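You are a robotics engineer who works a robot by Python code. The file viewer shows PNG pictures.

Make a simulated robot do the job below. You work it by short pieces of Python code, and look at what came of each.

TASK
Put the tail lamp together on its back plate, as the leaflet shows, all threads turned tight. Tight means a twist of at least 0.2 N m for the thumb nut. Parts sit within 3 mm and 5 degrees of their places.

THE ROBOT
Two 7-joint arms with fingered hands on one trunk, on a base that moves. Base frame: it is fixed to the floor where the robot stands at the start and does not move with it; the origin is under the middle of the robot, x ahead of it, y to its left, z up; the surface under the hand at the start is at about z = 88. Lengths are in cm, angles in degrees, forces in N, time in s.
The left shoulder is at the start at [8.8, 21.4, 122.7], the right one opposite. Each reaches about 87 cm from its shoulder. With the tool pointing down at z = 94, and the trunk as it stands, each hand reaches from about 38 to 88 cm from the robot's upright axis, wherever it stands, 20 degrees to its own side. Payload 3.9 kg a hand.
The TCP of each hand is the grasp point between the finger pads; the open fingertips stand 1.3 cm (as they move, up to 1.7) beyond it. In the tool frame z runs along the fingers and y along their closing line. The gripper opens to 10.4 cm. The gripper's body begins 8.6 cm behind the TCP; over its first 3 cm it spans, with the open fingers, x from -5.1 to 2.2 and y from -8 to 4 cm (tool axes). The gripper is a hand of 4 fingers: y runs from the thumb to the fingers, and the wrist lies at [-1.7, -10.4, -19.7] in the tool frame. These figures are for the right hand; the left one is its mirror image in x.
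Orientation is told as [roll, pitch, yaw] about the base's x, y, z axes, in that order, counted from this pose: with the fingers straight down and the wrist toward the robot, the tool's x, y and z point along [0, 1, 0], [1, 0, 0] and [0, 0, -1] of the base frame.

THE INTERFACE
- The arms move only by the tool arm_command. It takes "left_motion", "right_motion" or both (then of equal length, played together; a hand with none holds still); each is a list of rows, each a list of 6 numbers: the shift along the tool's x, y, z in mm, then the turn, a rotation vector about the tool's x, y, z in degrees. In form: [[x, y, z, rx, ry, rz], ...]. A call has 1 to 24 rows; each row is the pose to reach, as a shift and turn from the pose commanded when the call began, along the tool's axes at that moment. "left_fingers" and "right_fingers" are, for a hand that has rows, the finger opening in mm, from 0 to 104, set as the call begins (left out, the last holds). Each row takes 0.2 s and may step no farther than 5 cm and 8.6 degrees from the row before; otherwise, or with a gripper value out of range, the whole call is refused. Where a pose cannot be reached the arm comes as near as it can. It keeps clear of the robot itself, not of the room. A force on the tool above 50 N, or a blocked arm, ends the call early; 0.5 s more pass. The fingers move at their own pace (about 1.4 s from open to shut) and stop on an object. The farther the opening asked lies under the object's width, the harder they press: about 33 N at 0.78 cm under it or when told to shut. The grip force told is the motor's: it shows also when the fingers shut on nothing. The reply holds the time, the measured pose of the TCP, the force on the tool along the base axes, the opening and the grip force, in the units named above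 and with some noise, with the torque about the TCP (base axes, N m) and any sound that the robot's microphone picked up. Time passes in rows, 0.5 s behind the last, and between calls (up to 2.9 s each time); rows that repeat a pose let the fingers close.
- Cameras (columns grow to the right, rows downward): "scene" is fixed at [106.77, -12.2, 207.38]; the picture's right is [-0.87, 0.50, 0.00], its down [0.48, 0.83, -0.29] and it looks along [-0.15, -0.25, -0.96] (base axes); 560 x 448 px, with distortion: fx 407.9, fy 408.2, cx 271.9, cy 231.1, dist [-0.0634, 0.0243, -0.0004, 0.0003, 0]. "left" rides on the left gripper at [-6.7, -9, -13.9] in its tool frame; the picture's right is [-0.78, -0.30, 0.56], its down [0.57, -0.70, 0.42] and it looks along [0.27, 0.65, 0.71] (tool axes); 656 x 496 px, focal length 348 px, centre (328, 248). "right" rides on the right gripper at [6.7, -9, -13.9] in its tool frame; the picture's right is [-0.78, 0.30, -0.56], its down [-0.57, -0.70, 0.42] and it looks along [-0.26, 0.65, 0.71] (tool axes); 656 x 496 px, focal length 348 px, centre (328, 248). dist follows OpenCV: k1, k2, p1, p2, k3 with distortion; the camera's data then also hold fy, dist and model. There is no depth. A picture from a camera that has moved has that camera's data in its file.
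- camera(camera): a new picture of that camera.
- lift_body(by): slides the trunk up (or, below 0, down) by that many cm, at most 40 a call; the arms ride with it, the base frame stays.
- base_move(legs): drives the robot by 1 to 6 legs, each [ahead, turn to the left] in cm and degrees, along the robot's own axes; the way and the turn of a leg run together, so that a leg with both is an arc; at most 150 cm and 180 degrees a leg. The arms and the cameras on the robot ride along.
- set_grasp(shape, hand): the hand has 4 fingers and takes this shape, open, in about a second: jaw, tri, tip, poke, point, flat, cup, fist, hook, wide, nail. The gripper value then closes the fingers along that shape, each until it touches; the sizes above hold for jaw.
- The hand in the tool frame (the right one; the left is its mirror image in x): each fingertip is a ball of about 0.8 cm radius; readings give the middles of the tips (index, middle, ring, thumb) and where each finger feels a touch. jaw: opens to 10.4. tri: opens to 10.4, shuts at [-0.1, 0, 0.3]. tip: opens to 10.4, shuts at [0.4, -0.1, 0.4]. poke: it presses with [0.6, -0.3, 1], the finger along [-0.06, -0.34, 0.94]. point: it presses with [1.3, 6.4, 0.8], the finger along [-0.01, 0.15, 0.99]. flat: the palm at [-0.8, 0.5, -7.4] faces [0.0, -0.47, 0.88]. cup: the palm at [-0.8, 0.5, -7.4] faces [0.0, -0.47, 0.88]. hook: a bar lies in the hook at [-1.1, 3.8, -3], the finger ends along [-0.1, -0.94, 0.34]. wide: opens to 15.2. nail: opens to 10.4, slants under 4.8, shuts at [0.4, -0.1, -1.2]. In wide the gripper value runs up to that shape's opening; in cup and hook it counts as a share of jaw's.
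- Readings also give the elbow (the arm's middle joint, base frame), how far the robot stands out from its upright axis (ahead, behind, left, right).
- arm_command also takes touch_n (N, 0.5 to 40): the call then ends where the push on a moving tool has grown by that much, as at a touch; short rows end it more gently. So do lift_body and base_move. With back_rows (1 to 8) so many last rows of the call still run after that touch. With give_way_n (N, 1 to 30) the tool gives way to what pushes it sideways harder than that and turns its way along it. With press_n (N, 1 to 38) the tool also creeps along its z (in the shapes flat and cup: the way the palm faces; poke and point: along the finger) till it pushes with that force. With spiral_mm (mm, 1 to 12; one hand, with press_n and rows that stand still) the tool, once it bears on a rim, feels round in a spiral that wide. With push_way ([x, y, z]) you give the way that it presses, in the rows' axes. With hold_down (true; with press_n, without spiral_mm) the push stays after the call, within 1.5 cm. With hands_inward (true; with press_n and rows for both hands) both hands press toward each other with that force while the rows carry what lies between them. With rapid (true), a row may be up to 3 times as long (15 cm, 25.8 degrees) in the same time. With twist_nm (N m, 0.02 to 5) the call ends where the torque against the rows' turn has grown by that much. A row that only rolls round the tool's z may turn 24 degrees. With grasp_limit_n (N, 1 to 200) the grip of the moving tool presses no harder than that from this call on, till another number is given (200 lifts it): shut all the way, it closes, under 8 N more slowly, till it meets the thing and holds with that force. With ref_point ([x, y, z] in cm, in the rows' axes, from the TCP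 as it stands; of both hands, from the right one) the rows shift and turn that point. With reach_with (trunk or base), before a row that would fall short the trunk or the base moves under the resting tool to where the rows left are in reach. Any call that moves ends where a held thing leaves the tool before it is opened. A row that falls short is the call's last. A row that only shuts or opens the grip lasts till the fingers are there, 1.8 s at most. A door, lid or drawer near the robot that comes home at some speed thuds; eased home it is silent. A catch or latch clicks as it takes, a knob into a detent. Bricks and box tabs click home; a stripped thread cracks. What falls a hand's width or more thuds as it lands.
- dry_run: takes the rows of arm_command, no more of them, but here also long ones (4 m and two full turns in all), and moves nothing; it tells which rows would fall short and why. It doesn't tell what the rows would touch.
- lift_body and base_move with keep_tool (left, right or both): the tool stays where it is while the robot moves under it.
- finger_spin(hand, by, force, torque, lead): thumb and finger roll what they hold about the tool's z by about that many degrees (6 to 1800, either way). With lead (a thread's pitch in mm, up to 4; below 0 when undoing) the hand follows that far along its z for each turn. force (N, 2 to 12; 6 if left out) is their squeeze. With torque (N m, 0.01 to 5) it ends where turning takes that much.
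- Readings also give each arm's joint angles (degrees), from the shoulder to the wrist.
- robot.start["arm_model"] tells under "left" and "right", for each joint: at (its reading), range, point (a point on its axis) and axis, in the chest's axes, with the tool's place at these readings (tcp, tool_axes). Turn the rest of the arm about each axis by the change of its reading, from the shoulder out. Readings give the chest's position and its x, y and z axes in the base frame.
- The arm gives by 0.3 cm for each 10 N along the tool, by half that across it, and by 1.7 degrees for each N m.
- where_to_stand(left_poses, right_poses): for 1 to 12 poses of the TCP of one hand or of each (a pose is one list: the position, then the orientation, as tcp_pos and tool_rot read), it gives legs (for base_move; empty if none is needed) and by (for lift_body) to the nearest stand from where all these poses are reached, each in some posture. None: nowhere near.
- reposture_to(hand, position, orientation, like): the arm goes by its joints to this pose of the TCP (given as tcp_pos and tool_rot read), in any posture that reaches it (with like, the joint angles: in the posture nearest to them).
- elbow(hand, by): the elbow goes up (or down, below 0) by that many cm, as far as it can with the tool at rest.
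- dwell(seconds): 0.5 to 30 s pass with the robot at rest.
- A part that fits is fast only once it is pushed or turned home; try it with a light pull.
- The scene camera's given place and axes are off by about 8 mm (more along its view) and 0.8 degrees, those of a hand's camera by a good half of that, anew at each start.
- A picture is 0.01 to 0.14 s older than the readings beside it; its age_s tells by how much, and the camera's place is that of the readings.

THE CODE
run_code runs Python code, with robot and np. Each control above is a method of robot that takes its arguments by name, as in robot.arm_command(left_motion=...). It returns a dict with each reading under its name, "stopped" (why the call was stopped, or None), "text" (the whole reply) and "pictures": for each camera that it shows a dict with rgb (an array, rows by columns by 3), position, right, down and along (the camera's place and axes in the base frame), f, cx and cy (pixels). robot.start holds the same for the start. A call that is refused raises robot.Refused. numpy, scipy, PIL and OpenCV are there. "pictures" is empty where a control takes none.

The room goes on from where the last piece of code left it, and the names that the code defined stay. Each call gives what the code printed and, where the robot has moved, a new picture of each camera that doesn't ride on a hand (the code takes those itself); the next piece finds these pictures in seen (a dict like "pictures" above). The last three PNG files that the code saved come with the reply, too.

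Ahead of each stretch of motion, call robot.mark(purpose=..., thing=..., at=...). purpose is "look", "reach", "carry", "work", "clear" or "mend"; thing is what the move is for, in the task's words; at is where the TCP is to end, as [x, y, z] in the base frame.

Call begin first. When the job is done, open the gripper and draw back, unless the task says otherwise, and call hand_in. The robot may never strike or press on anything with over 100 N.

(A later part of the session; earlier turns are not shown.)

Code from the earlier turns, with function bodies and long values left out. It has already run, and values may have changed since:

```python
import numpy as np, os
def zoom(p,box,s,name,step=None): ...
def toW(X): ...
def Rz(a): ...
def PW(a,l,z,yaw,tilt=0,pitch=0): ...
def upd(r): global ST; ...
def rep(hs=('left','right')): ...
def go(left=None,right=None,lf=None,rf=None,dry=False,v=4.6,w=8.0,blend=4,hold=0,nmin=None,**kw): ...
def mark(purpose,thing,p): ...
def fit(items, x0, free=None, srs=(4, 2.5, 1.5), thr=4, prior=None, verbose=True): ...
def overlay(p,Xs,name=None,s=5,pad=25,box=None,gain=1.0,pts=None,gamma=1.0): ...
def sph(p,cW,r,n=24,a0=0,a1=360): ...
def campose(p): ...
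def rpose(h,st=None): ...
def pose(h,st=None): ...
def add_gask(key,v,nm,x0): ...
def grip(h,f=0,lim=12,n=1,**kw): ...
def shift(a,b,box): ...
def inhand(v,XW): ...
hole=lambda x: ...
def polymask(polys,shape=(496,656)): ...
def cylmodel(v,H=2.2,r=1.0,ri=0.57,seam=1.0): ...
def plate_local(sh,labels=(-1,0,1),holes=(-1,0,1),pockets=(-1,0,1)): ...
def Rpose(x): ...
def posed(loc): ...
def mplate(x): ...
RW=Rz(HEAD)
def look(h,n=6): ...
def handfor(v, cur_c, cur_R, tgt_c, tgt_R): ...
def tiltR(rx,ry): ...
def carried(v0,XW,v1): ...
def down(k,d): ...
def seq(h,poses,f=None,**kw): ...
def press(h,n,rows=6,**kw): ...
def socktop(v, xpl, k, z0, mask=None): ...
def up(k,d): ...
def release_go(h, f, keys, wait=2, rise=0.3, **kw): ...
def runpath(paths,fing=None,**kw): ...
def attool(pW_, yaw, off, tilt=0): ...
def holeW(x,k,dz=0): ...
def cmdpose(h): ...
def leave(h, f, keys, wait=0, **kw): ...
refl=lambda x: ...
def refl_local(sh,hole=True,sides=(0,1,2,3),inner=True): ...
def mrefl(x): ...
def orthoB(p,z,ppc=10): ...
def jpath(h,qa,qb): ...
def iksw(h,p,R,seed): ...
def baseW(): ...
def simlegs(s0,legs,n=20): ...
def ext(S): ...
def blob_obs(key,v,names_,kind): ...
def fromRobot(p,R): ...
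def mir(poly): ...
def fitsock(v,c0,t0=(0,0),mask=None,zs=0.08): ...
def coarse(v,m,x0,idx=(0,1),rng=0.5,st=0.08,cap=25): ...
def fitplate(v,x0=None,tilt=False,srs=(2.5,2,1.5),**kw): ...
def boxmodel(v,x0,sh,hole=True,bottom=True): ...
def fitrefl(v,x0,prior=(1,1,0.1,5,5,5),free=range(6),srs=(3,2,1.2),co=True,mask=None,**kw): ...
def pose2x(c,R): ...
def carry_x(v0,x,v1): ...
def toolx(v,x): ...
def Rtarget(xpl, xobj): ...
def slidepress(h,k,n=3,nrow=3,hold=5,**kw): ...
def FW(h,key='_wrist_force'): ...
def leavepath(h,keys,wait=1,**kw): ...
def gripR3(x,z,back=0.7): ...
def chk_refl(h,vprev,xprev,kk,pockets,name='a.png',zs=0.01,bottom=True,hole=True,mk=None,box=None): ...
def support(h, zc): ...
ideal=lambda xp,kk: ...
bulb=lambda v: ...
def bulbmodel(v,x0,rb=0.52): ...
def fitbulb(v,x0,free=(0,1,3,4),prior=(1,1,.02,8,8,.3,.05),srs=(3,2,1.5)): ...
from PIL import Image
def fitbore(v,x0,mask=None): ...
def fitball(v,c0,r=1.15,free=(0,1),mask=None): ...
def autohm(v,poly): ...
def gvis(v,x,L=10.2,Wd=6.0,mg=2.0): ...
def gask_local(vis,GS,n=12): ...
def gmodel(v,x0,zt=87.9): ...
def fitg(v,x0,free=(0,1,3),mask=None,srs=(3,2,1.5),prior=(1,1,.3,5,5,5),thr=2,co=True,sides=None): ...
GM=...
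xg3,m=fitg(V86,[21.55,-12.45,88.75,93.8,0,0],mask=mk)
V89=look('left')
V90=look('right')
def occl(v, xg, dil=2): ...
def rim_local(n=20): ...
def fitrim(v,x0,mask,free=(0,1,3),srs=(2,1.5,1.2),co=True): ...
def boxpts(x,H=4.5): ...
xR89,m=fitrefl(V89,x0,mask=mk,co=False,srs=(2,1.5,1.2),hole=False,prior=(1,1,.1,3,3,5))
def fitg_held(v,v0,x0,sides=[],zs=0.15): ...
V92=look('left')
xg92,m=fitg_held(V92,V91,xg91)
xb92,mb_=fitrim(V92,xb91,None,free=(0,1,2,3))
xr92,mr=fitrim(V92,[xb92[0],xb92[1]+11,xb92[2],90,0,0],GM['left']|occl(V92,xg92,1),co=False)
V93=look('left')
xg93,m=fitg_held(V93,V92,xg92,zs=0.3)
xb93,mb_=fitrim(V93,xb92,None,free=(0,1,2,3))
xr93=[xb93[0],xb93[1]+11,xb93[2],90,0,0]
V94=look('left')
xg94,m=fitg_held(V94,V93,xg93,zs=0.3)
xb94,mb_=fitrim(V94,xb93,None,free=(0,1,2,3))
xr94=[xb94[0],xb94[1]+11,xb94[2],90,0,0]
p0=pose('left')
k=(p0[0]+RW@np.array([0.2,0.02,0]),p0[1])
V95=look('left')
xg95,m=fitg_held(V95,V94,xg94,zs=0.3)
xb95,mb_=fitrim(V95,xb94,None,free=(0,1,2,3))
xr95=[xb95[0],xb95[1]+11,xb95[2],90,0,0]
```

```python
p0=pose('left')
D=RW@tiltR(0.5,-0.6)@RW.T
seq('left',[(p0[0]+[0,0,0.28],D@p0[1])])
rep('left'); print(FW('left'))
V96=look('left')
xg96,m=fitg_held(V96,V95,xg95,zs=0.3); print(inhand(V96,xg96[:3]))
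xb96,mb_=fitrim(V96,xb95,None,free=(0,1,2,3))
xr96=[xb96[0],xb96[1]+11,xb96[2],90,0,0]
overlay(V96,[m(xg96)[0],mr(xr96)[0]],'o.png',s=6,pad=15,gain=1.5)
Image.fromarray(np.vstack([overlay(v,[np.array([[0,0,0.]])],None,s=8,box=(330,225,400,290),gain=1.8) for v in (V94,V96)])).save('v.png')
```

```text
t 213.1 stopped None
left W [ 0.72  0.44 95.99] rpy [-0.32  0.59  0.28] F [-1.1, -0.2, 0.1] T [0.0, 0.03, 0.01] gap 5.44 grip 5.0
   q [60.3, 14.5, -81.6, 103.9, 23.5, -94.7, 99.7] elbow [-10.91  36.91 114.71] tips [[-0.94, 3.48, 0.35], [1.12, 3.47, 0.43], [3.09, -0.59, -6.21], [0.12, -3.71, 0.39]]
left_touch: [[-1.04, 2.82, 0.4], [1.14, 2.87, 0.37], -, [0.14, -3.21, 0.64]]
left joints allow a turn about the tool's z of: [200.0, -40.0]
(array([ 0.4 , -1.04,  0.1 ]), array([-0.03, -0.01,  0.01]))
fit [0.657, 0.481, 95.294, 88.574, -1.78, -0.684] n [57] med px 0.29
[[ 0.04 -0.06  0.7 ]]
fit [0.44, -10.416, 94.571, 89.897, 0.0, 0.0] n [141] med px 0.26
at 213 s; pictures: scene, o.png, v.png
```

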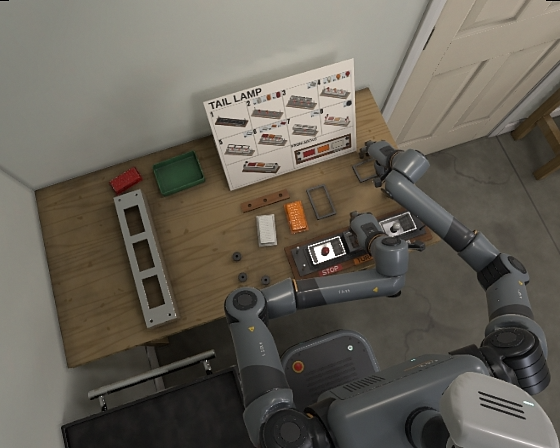

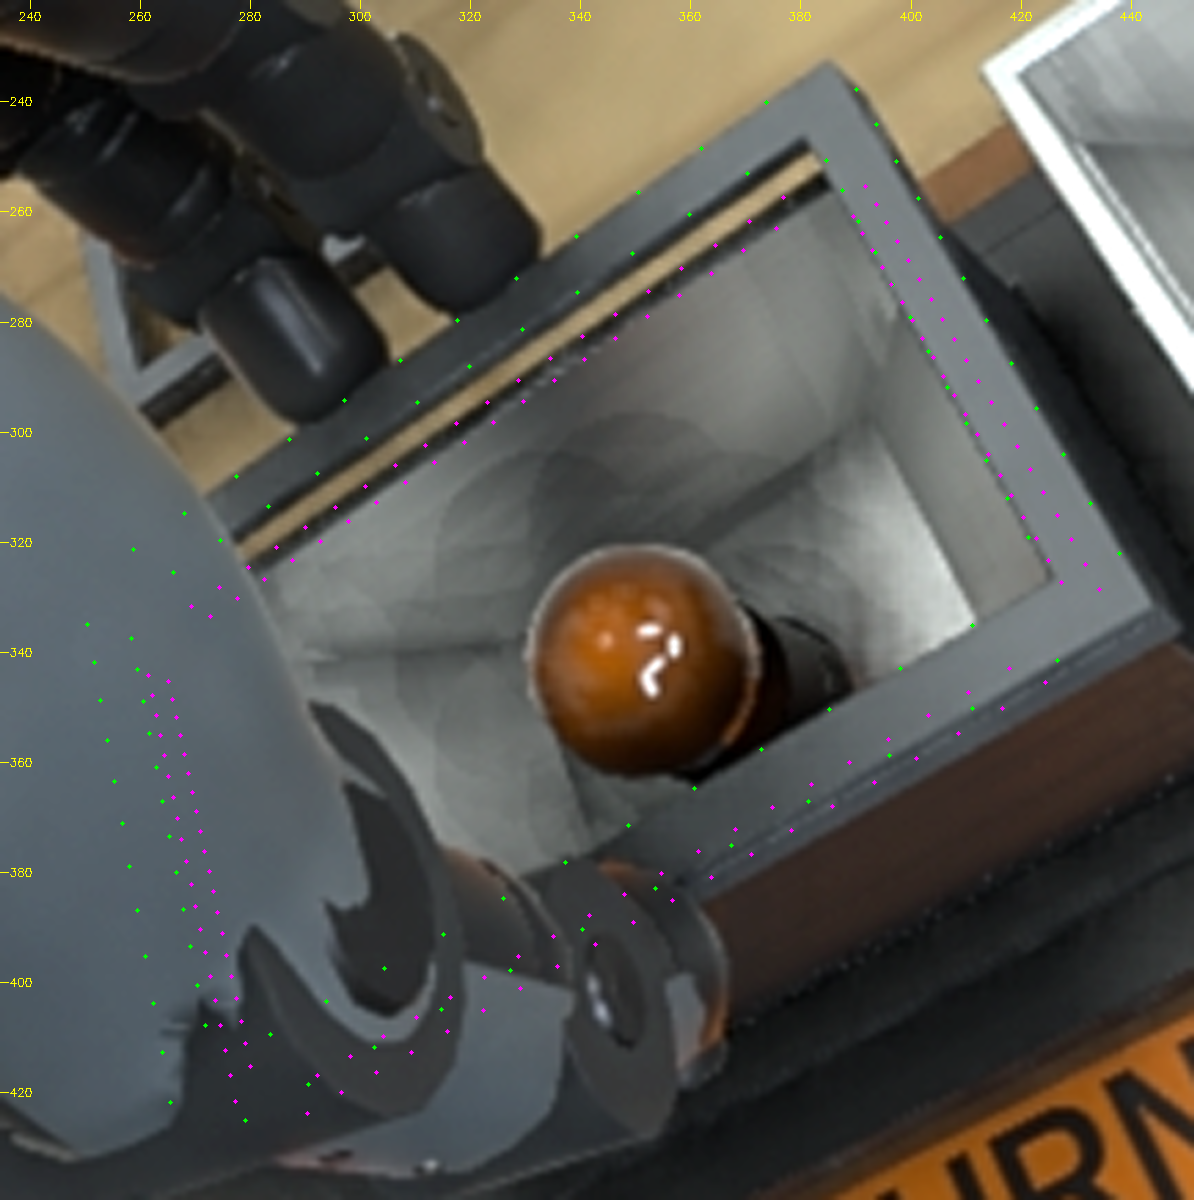

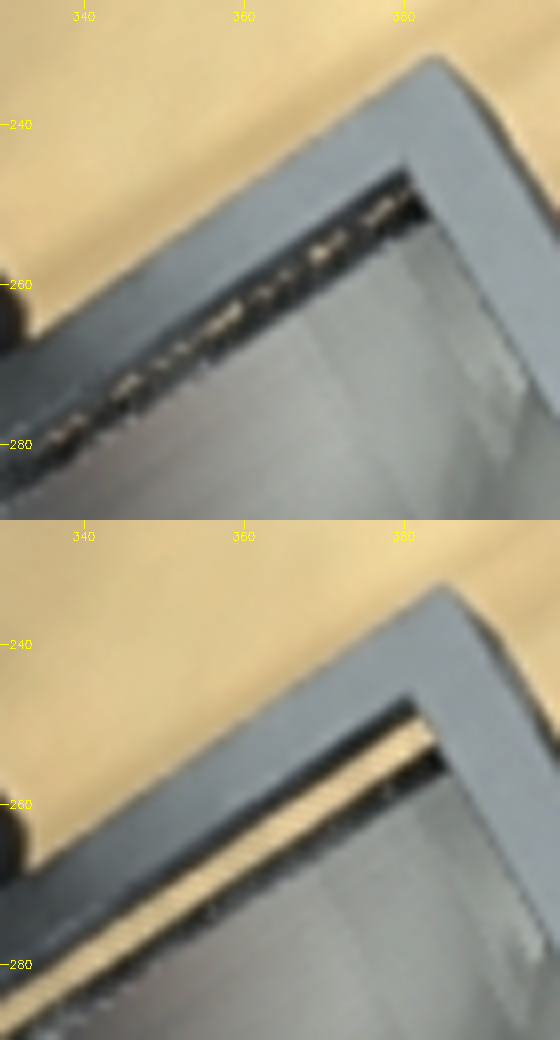

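```python
p0=pose('left')
slidepress('left',(p0[0],Rz(0.4)@p0[1]),n=2.5,nrow=1,hold=4)
rep('left'); print(FW('left'))
V97=look('left')
xg97,m=fitg_held(V97,V96,xg96,zs=0.3); print(inhand(V97,xg97[:3]))
xb97,mb_=fitrim(V97,xb96,None,free=(0,1,2,3))
xr97=[xb97[0],xb97[1]+11,xb97[2],90,0,0]
overlay(V97,[m(xg97)[0],mr(xr97)[0]],'o.png',s=6,pad=15,gain=1.5)
```

```text
t 214.4 stopped None
left W [ 0.82  0.37 95.63] rpy [-0.4   0.6   0.91] F [0.6, -1.1, 2.6] T [0.06, -0.01, -0.06] gap 5.21 grip 4.3
   q [60.0, 14.2, -81.8, 103.3, 23.2, -94.6, 100.1] elbow [-10.97  36.83 114.03] tips [[-1.0, 3.47, 0.39], [1.11, 3.34, 0.46], [3.09, -0.59, -6.21], [-0.06, -3.6, 0.27]]
left_mean force: [0.3, -0.11, 0.61]
left_touch: [[-1.01, 2.72, 0.5], [1.13, 2.79, 0.54], -, [0.08, -3.22, 0.92]]
right_mean force: [0.21, 0.17, 0.18]
left joints allow a turn about the tool's z of: [200.0, -30.0]
(array([0.05, 0.32, 0.61]), array([-0.  ,  0.06, -0.06]))
fit [0.753, 0.402, 94.804, 89.718, -1.174, -0.934] n [47] med px 0.37
[[ 0.04 -0.06  0.83]]
fit [0.57, -10.483, 94.541, 90.016, 0.0, 0.0] n [140] med px 0.23
at 214 s; pictures: scene, o.png
```

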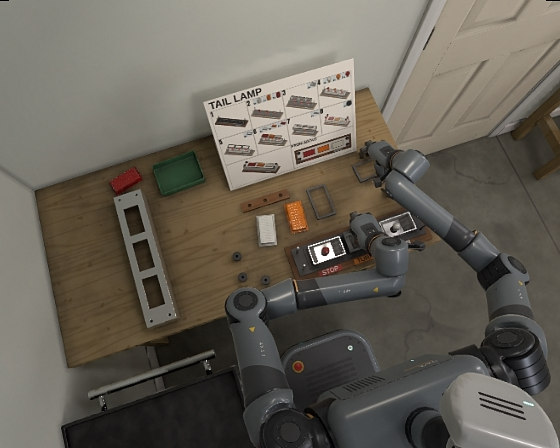

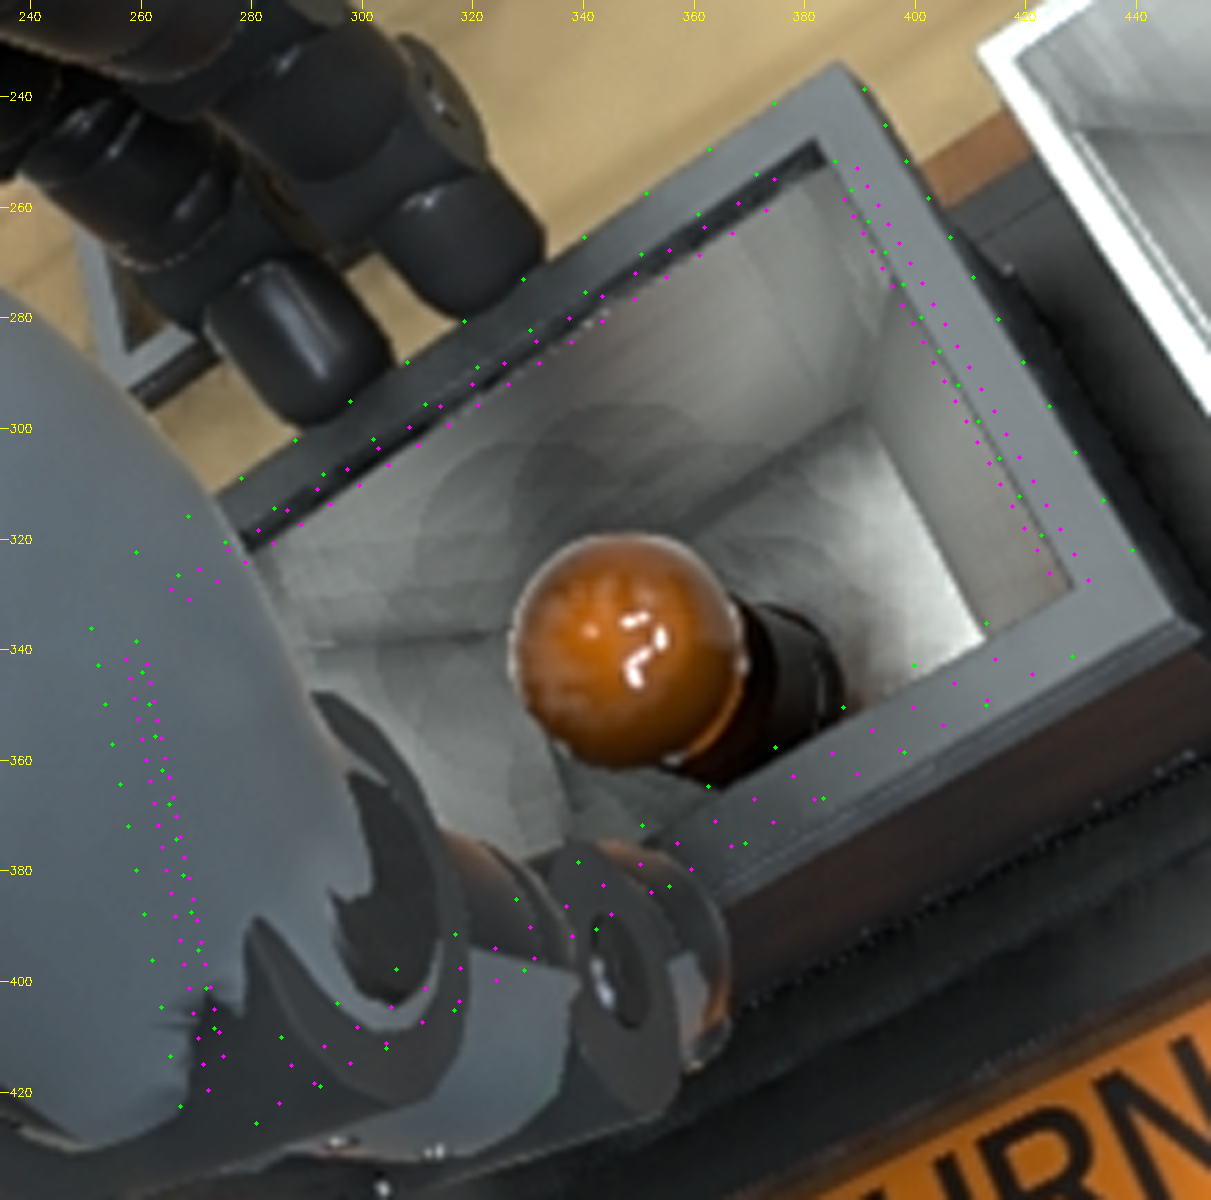

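```python
p0=pose('left')
D=RW@tiltR(0,2.2)@RW.T
mark('work','gasket',down(p0,0.3))
slidepress('left',(p0[0]+RW@np.array([-0.06,0,-0.12]),D@p0[1]),n=6,nrow=2,hold=2)
rep('left'); print(FW('left'))
V98=look('left')
xb98,mb_=fitrim(V98,xb97,None,free=(0,1,2,3))
xg98,m=fitg(V98,[xb98[0],xb98[1]+11,xb98[2]+0.3,90,0,0],mask=GM['left'],free=(0,1,2,3),sides=[2,0][:0],prior=(.2,.2,.2,1,1,1))
xr98=[xb98[0],xb98[1]+11,xb98[2],90,0,0]
overlay(V98,[m(xg98)[0],mr(xr98)[0]],'o.png',s=6,pad=15,gain=1.5)
```

```text
t 215.4 stopped None
left W [ 0.8   0.45 95.58] rpy [-0.12  2.76  0.8 ] F [-0.4, -1.3, 4.2] T [0.09, -0.03, 0.02] gap 5.22 grip 4.7
   q [59.8, 14.1, -80.6, 102.6, 25.3, -94.4, 98.7] elbow [-10.61  36.68 114.33] tips [[-0.96, 3.37, 0.39], [1.11, 3.34, 0.46], [3.09, -0.59, -6.21], [-0.06, -3.6, 0.27]]
left_mean force: [-0.61, -1.34, 4.79]
left_touch: [[-0.96, 2.75, 0.48], [1.1, 2.76, 0.43], -, [-0.05, -3.2, 0.76]]
right_mean force: [0.2, -0.15, 0.15]
left joints allow a turn about the tool's z of: [190.0, -30.0]
(array([ 1.43, -0.35,  4.79]), array([0.01, 0.09, 0.02]))
fit [0.525, -10.415, 94.599, 89.995, 0.0, 0.0] n [140] med px 0.23
fit [0.626, 0.503, 94.672, 90.304, 0.0, 0.0] n [54] med px 0.38
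at 215 s; pictures: scene, o.png
```

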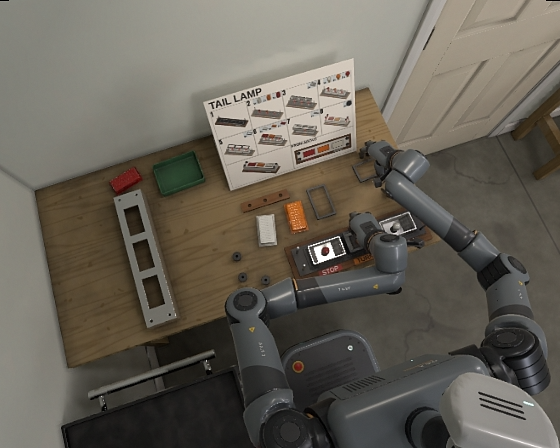

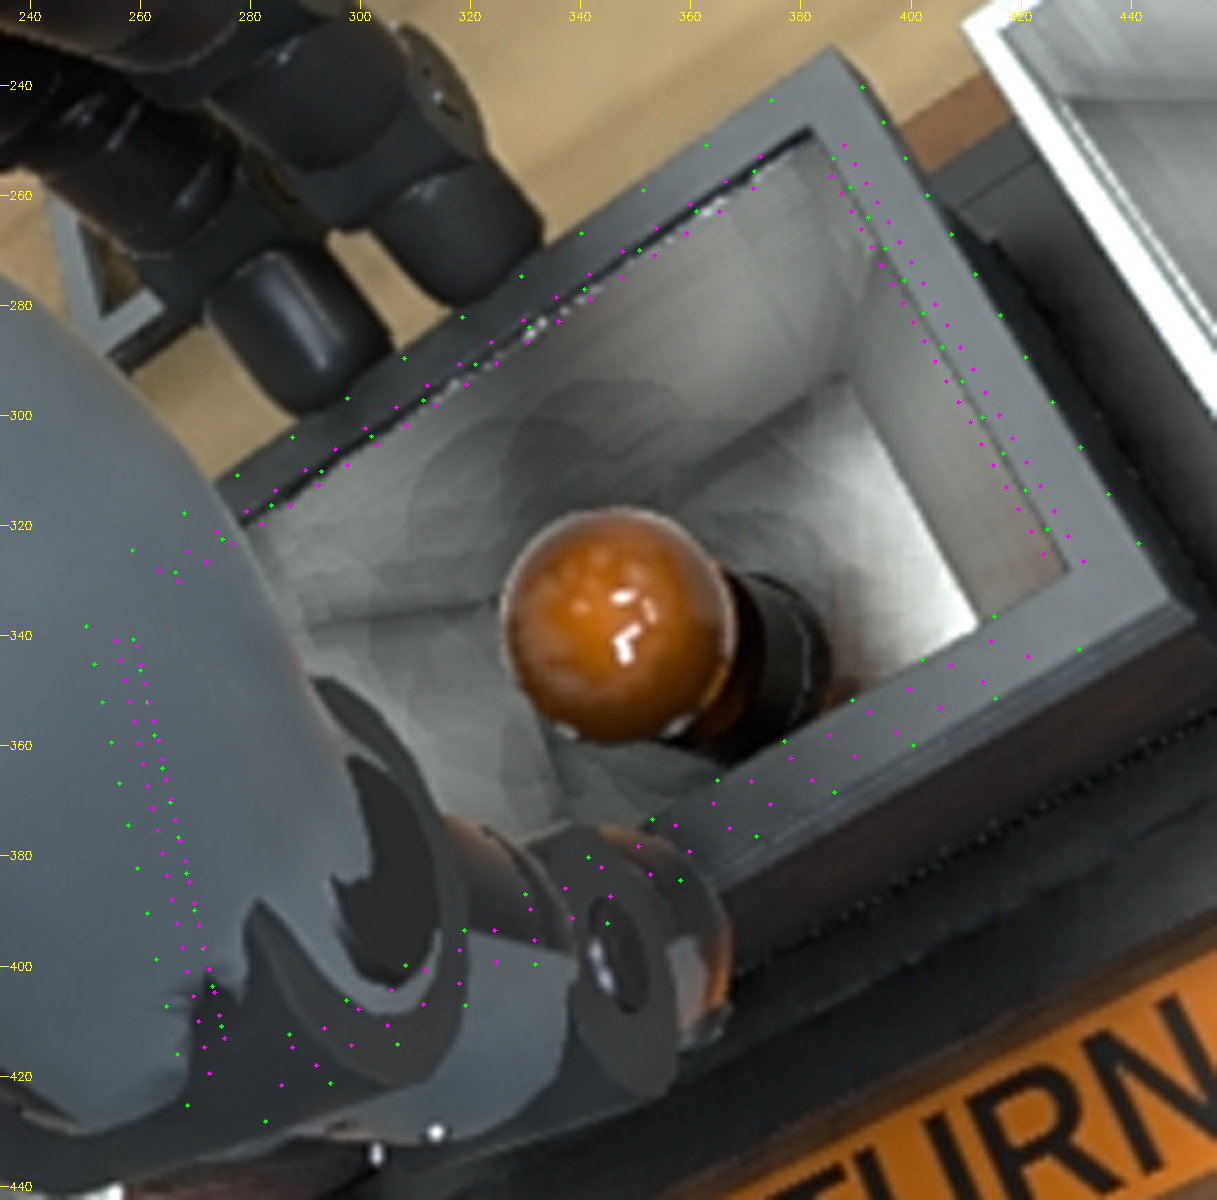

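```python
k=PW(0.62,11.5,92.7,0)
path=leavepath('left',[PW(0.7,0.6,97.3,0.5),PW(0.62,11.5,97.3,0),k],wait=2,blend=1.5,v=3.5)
for p in path: print(toW(p[0]))
mark('mend','reflector',k)
r=runpath({'left':path},{'left':77})
rep('left')
V99=look('left')
xt99,mt=fitg(V99,[0.6,0.55,94.9,90,0,0],free=(0,1,2,3,4,5),prior=(.5,.5,.3,2,2,2),sides=[])
xR99,m=fitrefl(V99,xR89,mask=GM['left'],co=True,srs=(2,1.5,1.2),hole=False,prior=(1,1,.1,3,3,5))
overlay(V99,[m(xR99)[0],mt(xt99)[0]],'o.png',s=3,pad=20,gain=1.5)
```

```text
[ 0.8   0.45 95.84]
[ 0.8   0.45 95.84]
[ 0.71  1.01 97.36]
[ 0.67  4.45 97.55]
[ 0.65  7.91 97.55]
[ 0.62 11.23 97.06]
[ 0.62 11.5  94.34]
[ 0.62 11.5  92.95]
t 217.5 stopped None
left W [ 0.38 11.39 92.76] rpy [-0.01 -0.11 -0.22] F [-0.2, -0.8, -1.3] T [0.02, 0.01, -0.03] gap 7.58 grip 0.0
   q [51.6, 34.5, -84.4, 118.7, 15.7, -88.6, 98.3] elbow [-13.62  47.82 113.9 ] tips [[-1.13, 4.63, 0.39], [1.09, 4.55, 0.45], [2.99, -0.67, -5.42], [0.07, -4.67, 0.36]]
left joints allow a turn about the tool's z of: [80.0, -70.0]
fit [0.551, 0.355, 94.835, 90.082, -0.289, -0.503] n [81] med px 0.20
fit [0.627, 11.367, 90.295, 89.775, 0.194, -3.661] n [79] med px 0.09
at 217 s; pictures: scene, o.png
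```

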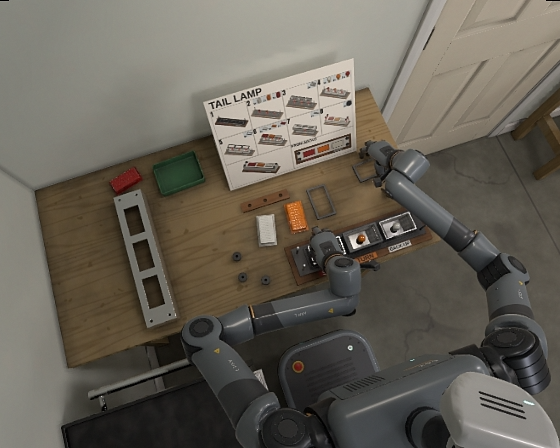

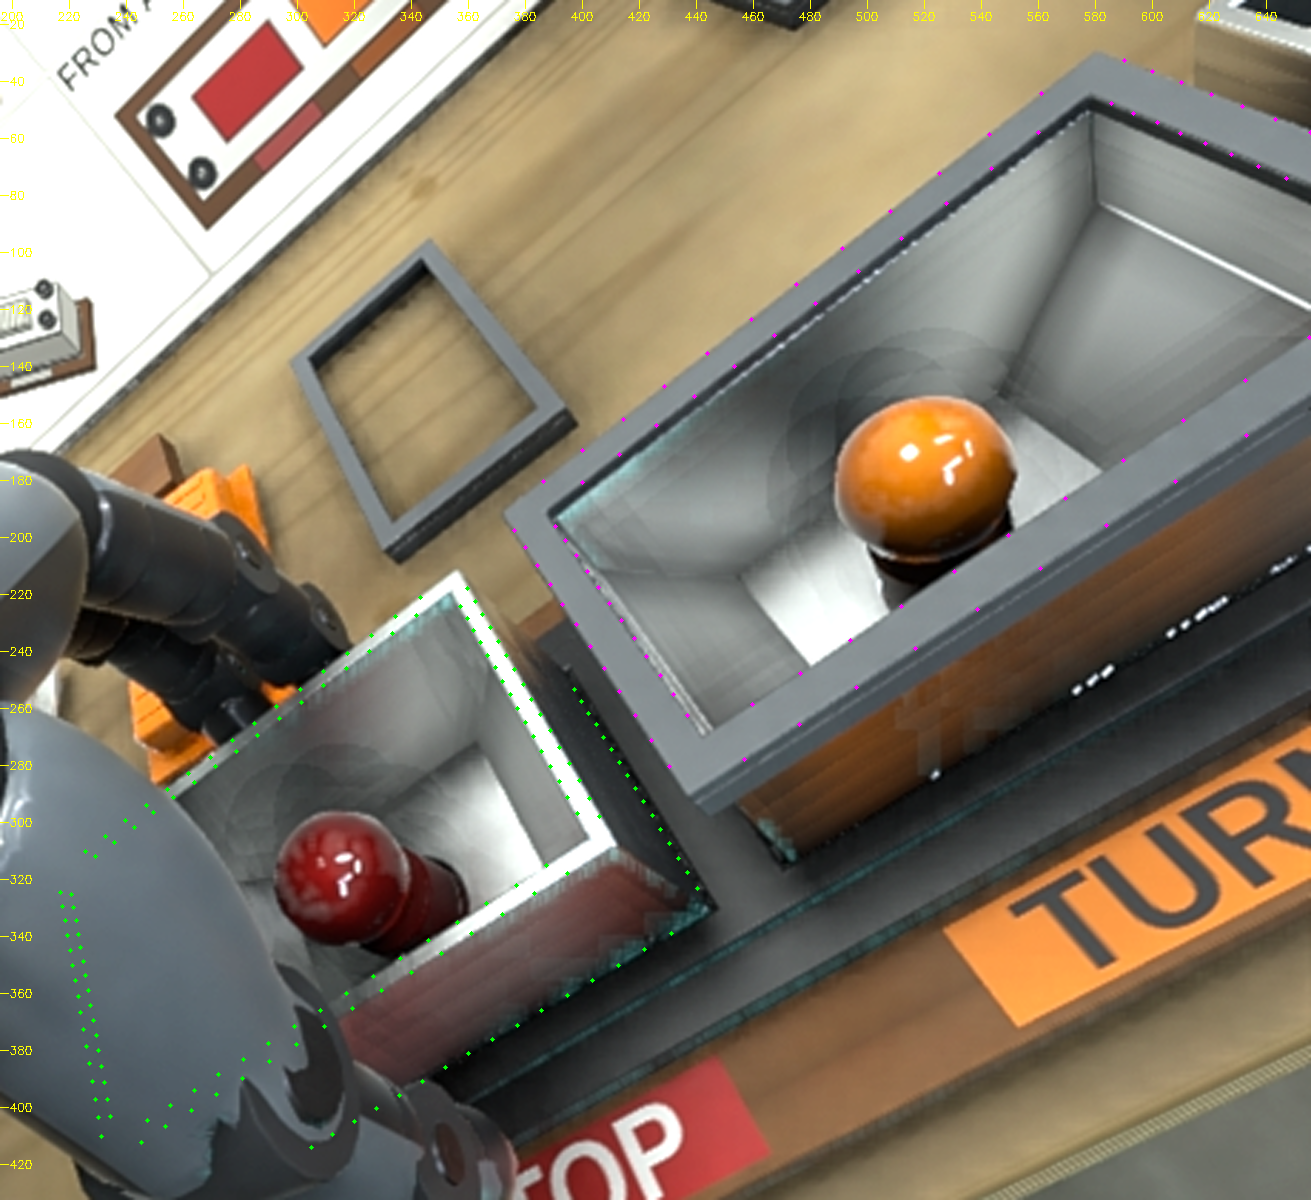

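```python
p0=pose('left')
sh=lambda a,z=0: (p0[0]+RW@np.array([a,0,z]),p0[1])
mark('mend','reflector',sh(-1.35))
seq('left',[sh(-0.6,-0.1),sh(-1.05,-0.1),sh(-1.35,-0.1),sh(-1.35,-0.1),sh(-0.9),sh(-0.3,0.5),sh(0,1.8)])
rep('left')
V100=look('left')
xR100,m=fitrefl(V100,[0.5,11.37,90.1,90,0,0],mask=GM['left'],co=True,srs=(3,2,1.2),hole=False,prior=(1,1,.1,3,3,5))
xt100,mt=fitg(V100,xt99,free=(0,1,2,3,4,5),prior=(.5,.5,.3,2,2,2),sides=[])
overlay(V100,[m(xR100)[0],mt(xt100)[0]],'o.png',s=3,pad=20,gain=1.5)
```

```text
t 219.2 stopped None
left W [ 0.45 11.37 94.41] rpy [ 0.   -0.03 -0.21] F [-0.2, 0.5, -0.4] T [-0.03, -0.01, -0.01] gap 7.56 grip 0.0
   q [52.0, 34.8, -82.4, 120.6, 17.2, -90.7, 97.2] elbow [-13.44  47.75 114.22] tips [[-1.13, 4.63, 0.39], [1.09, 4.55, 0.45], [2.99, -0.67, -5.42], [0.07, -4.67, 0.36]]
left joints allow a turn about the tool's z of: [80.0, -70.0]
fit [0.779, 11.291, 89.799, 89.711, -0.877, -0.557] n [100] med px 0.14
fit [0.643, 0.399, 94.699, 90.215, -0.218, -0.362] n [85] med px 0.21
at 219 s; pictures: scene, o.png
```

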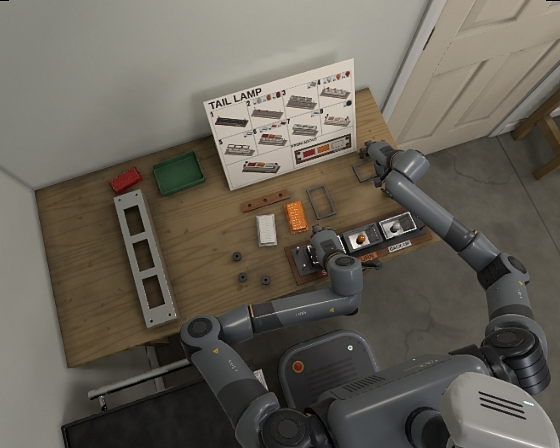

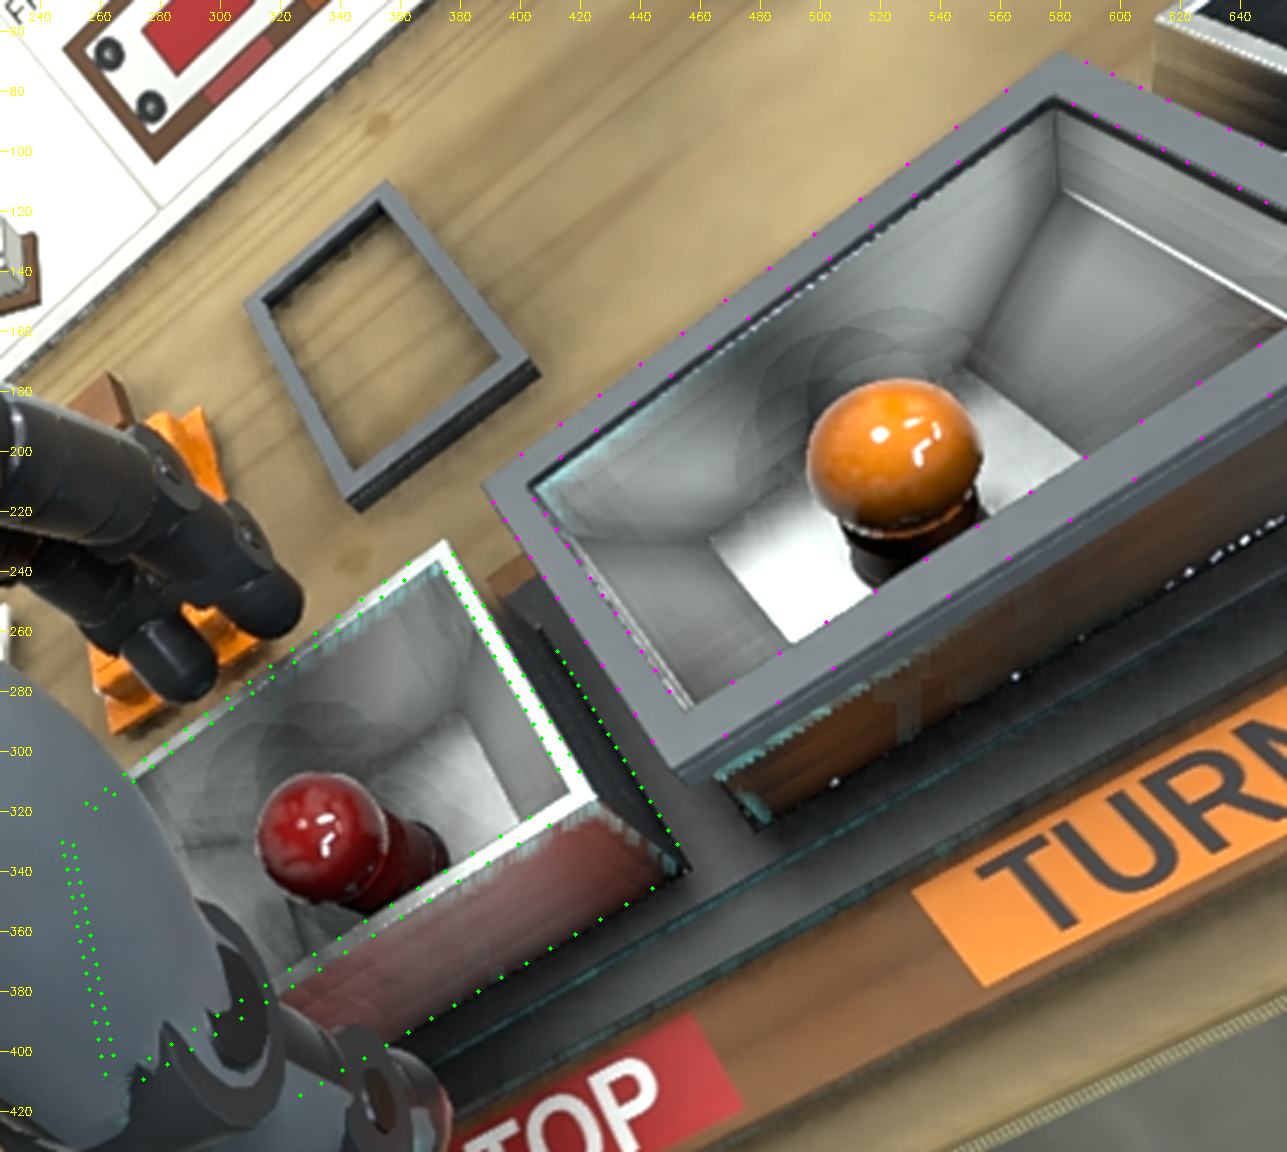

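```python
for v in (V99,V100,V89):
    for c0 in ([0.62,11.35,93.0],[0.62,0.38,93.0]):
        keep=v.get('mask'); v['mask']=None
        m=lambda x: sph(v,x[:3],1.165,40)
        x=coarse(v,m,c0,rng=0.32); x=fit([(v,m)],x,free=(0,1,2),srs=(2,1.5,1.2),thr=3); v['mask']=keep
zoom(V100,(300,295,390,365),10,'z.png')
xg2,m=fitg(V100,[16.33,6.22,88.75,0,0,0]); xg2b,m=fitg(V99,[16.33,6.22,88.75,0,0,0])
xg90,m=fitg(V90,xg3,mask=GM['right']); print(inhand(V90,xg90[:3]))
overlay(V90,[m(xg90)[0]],'o.png',s=4,pad=30)
```

```text
fit [0.525, 11.335, 93.178] n [40] med px 0.28
fit [0.759, 0.276, 92.872] n [40] med px 0.19
fit [0.793, 11.502, 92.712] n [40] med px 0.34
fit [0.558, 0.452, 93.139] n [36] med px 0.27
fit [0.898, 11.685, 92.623] n [37] med px 0.49
fit [0.607, 0.601, 93.059] n [39] med px 0.37
fit [16.363, 6.317, 88.75, -0.058, 0.0, 0.0] n [108] med px 0.15
fit [16.442, 6.28, 88.75, -0.022, 0.0, 0.0] n [108] med px 0.20
fit [21.648, -12.464, 88.75, 93.834, 0.0, 0.0] n [63] med px 0.13
[[-0.05 -0.09  0.84]]
at 219 s; pictures: z.png, o.png
```

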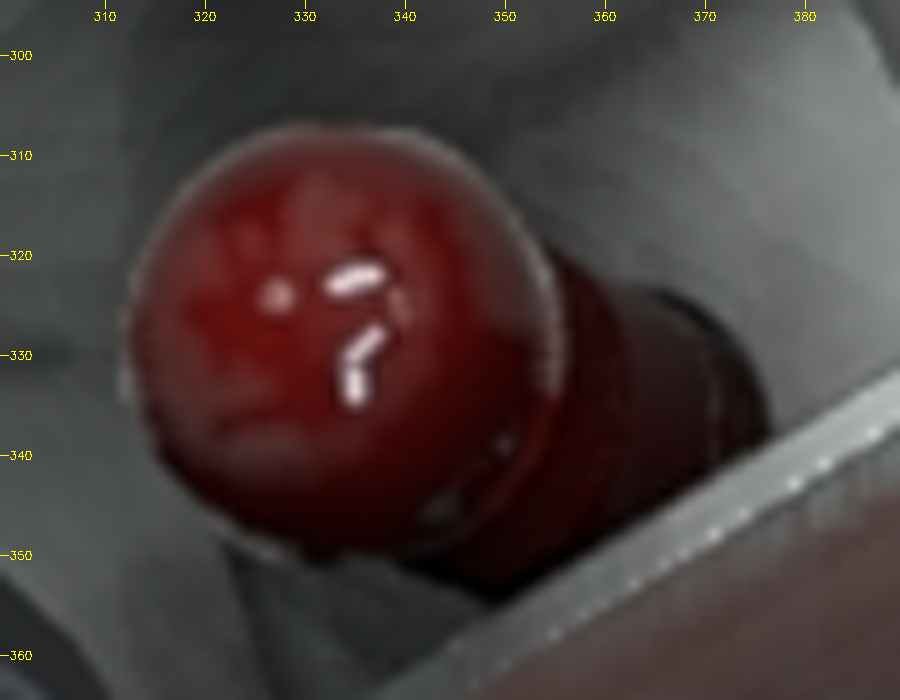

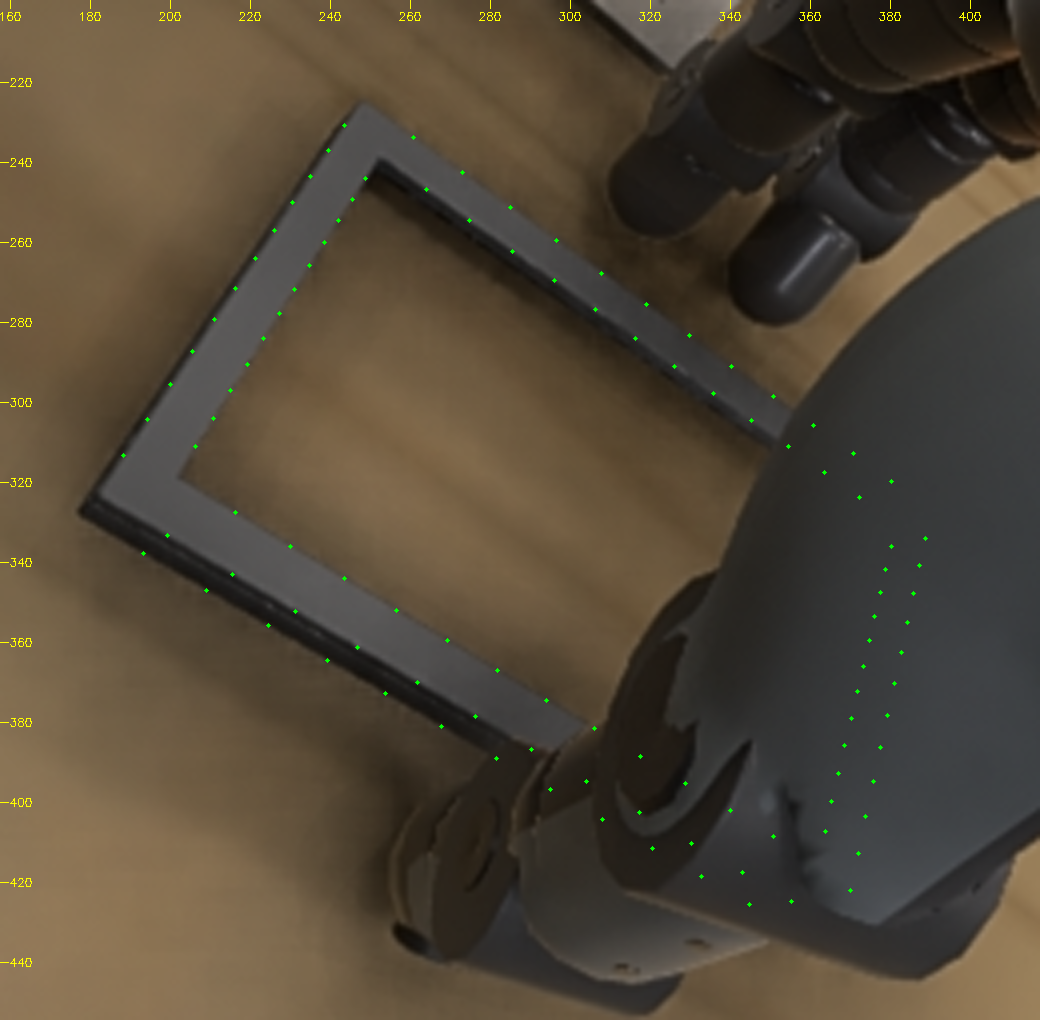

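```python
kL=PW(16.35,6.28,91.6,-90)
keys=[PW(0.5,11.4,98,0),PW(5,10,99.3,-25),PW(14.5,6.8,97.5,-80),kL]
go(left=keys,dry=True,blend=2)
mark('reach','gasket',down(kL,2.2))
go(left=keys,blend=2,lf=69)
rep('left')
V101=look('left')
xg101,m=fitg(V101,xg2,mask=GM['left']); print(inhand(V101,xg101[:3]))
overlay(V101,[m(xg101)[0]],'o.png',s=2,box=(0,0,656,496),gain=1.2)
```

```text
14 rows: every row is in reach
left fingertips at the last pose, as now bent (base frame): [[69.0, -41.4, 91.3], [68.6, -43.5, 91.3], [73.5, -46.4, 97.1], [78.0, -44.2, 91.4]]
t 222.7 stopped None
left W [16.63  6.41 91.88] rpy [  0.1   -0.17 -89.73] F [0.8, 0.8, 0.0] T [0.04, 0.01, 0.03] gap 6.68 grip 0.1
   q [69.2, 20.0, -70.3, 61.0, 99.9, -53.1, -47.7] elbow [ -8.3   38.43 120.29] tips [[-1.15, 4.16, 0.31], [1.08, 4.22, 0.43], [2.99, -0.67, -5.42], [0.02, -4.36, 0.33]]
left joints allow a turn about the tool's z of: [20.0, -140.0]
fit [16.401, 6.118, 88.75, 0.093, 0.0, 0.0] n [71] med px 0.15
[[-0.23  0.28  3.13]]
at 223 s; pictures: scene, o.png
```

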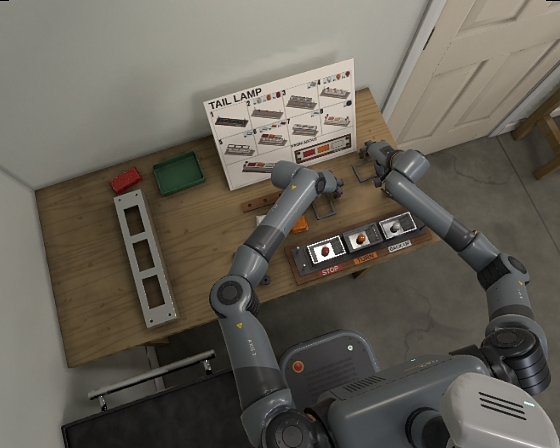

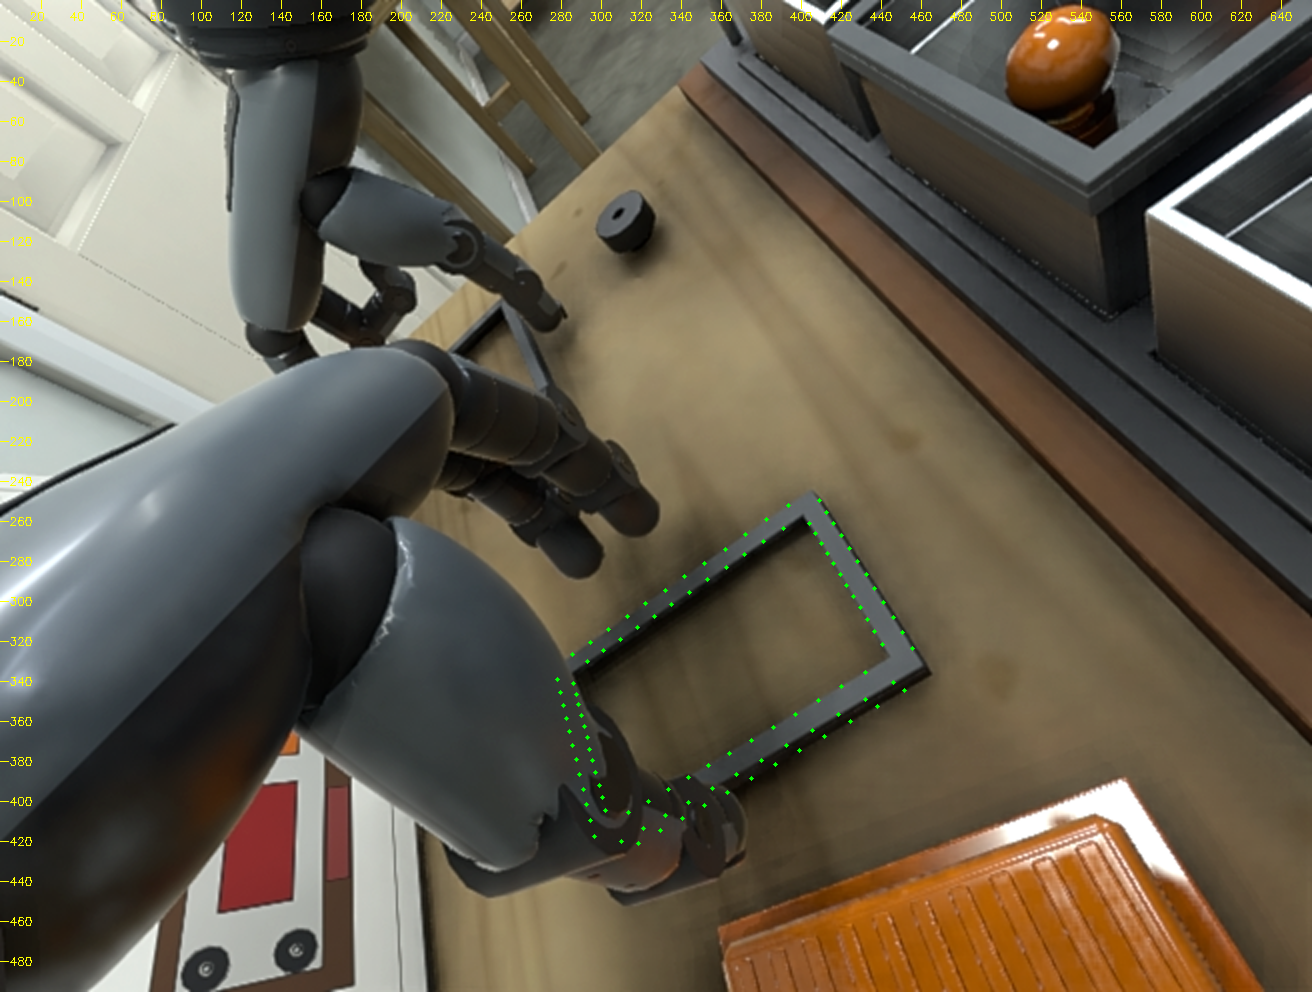

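```python
def press2(n,rows,hs=('left','right'),**kw):
    return upd(robot.arm_command(**{h+'_motion':[[0]*6]*rows for h in hs},press_n=n,**kw))
pL=pose('left'); pR=pose('right')
kL=(pL[0]+pL[1]@np.array([-0.22,0.28,2.2]),Rz(-0.2)@pL[1]); kR=(pR[0]+pR[1]@np.array([0.0,-0.04,0.1]),pR[1])
go(left=[kL],right=[kR],v=1.5)
press2(2,2)
rep()
V102=look('left'); V103=look('right')
xg102,m=fitg(V102,xg101,mask=GM['left'],free=(0,1,2,3)); print(inhand(V102,xg102[:3]))
xg103,m2=fitg(V103,xg90,mask=GM['right'],free=(0,1,2,3)); print(inhand(V103,xg103[:3]))
Image.fromarray(np.hstack([overlay(V102,[m(xg102)[0]],None,s=3,box=(230,210,470,460),gain=1.2),overlay(V103,[m2(xg103)[0]],None,s=3,box=(170,210,410,460),gain=1.2)])).save('o.png')
```

```text
t 224.4 stopped None
left W [16.32  6.17 89.42] rpy [  0.14  -0.17 -89.82] F [0.2, 0.2, -0.5] T [-0.03, -0.03, 0.0] gap 6.68 grip 0.1
   q [68.6, 17.7, -72.3, 57.3, 101.5, -51.1, -50.3] elbow [ -8.52  37.31 119.68] tips [[-1.15, 4.16, 0.31], [1.08, 4.22, 0.43], [2.99, -0.67, -5.42], [0.02, -4.36, 0.33]]
right W [ 21.62 -12.51  89.34] rpy [-0.39  0.23  3.89] F [-0.3, -0.4, 0.6] T [-0.01, -0.01, 0.0] gap 7.31 grip 0.2
   q [26.5, 40.7, -31.5, 86.2, 30.6, -57.0, 29.3] elbow [-22.53 -23.84 109.36] tips [[1.1, 4.36, 0.3], [-1.14, 4.49, 0.42], [-3.01, -0.76, -5.34], [-0.03, -4.59, 0.33]]
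left_mean force: [0.07, -0.04, 0.38]
right_mean force: [-0.01, 0.01, -0.04]
left joints allow a turn about the tool's z of: [10.0, -20.0]
right joints allow a turn about the tool's z of: [110.0, -80.0]
fit [16.305, 6.179, 88.778, -0.019, 0.0, 0.0] n [75] med px 0.11
[[-0.02 -0.01  0.65]]
fit [21.657, -12.54, 88.732, 93.818, 0.0, 0.0] n [64] med px 0.10
[[-0.03  0.04  0.61]]
at 224 s; pictures: scene, o.png
```

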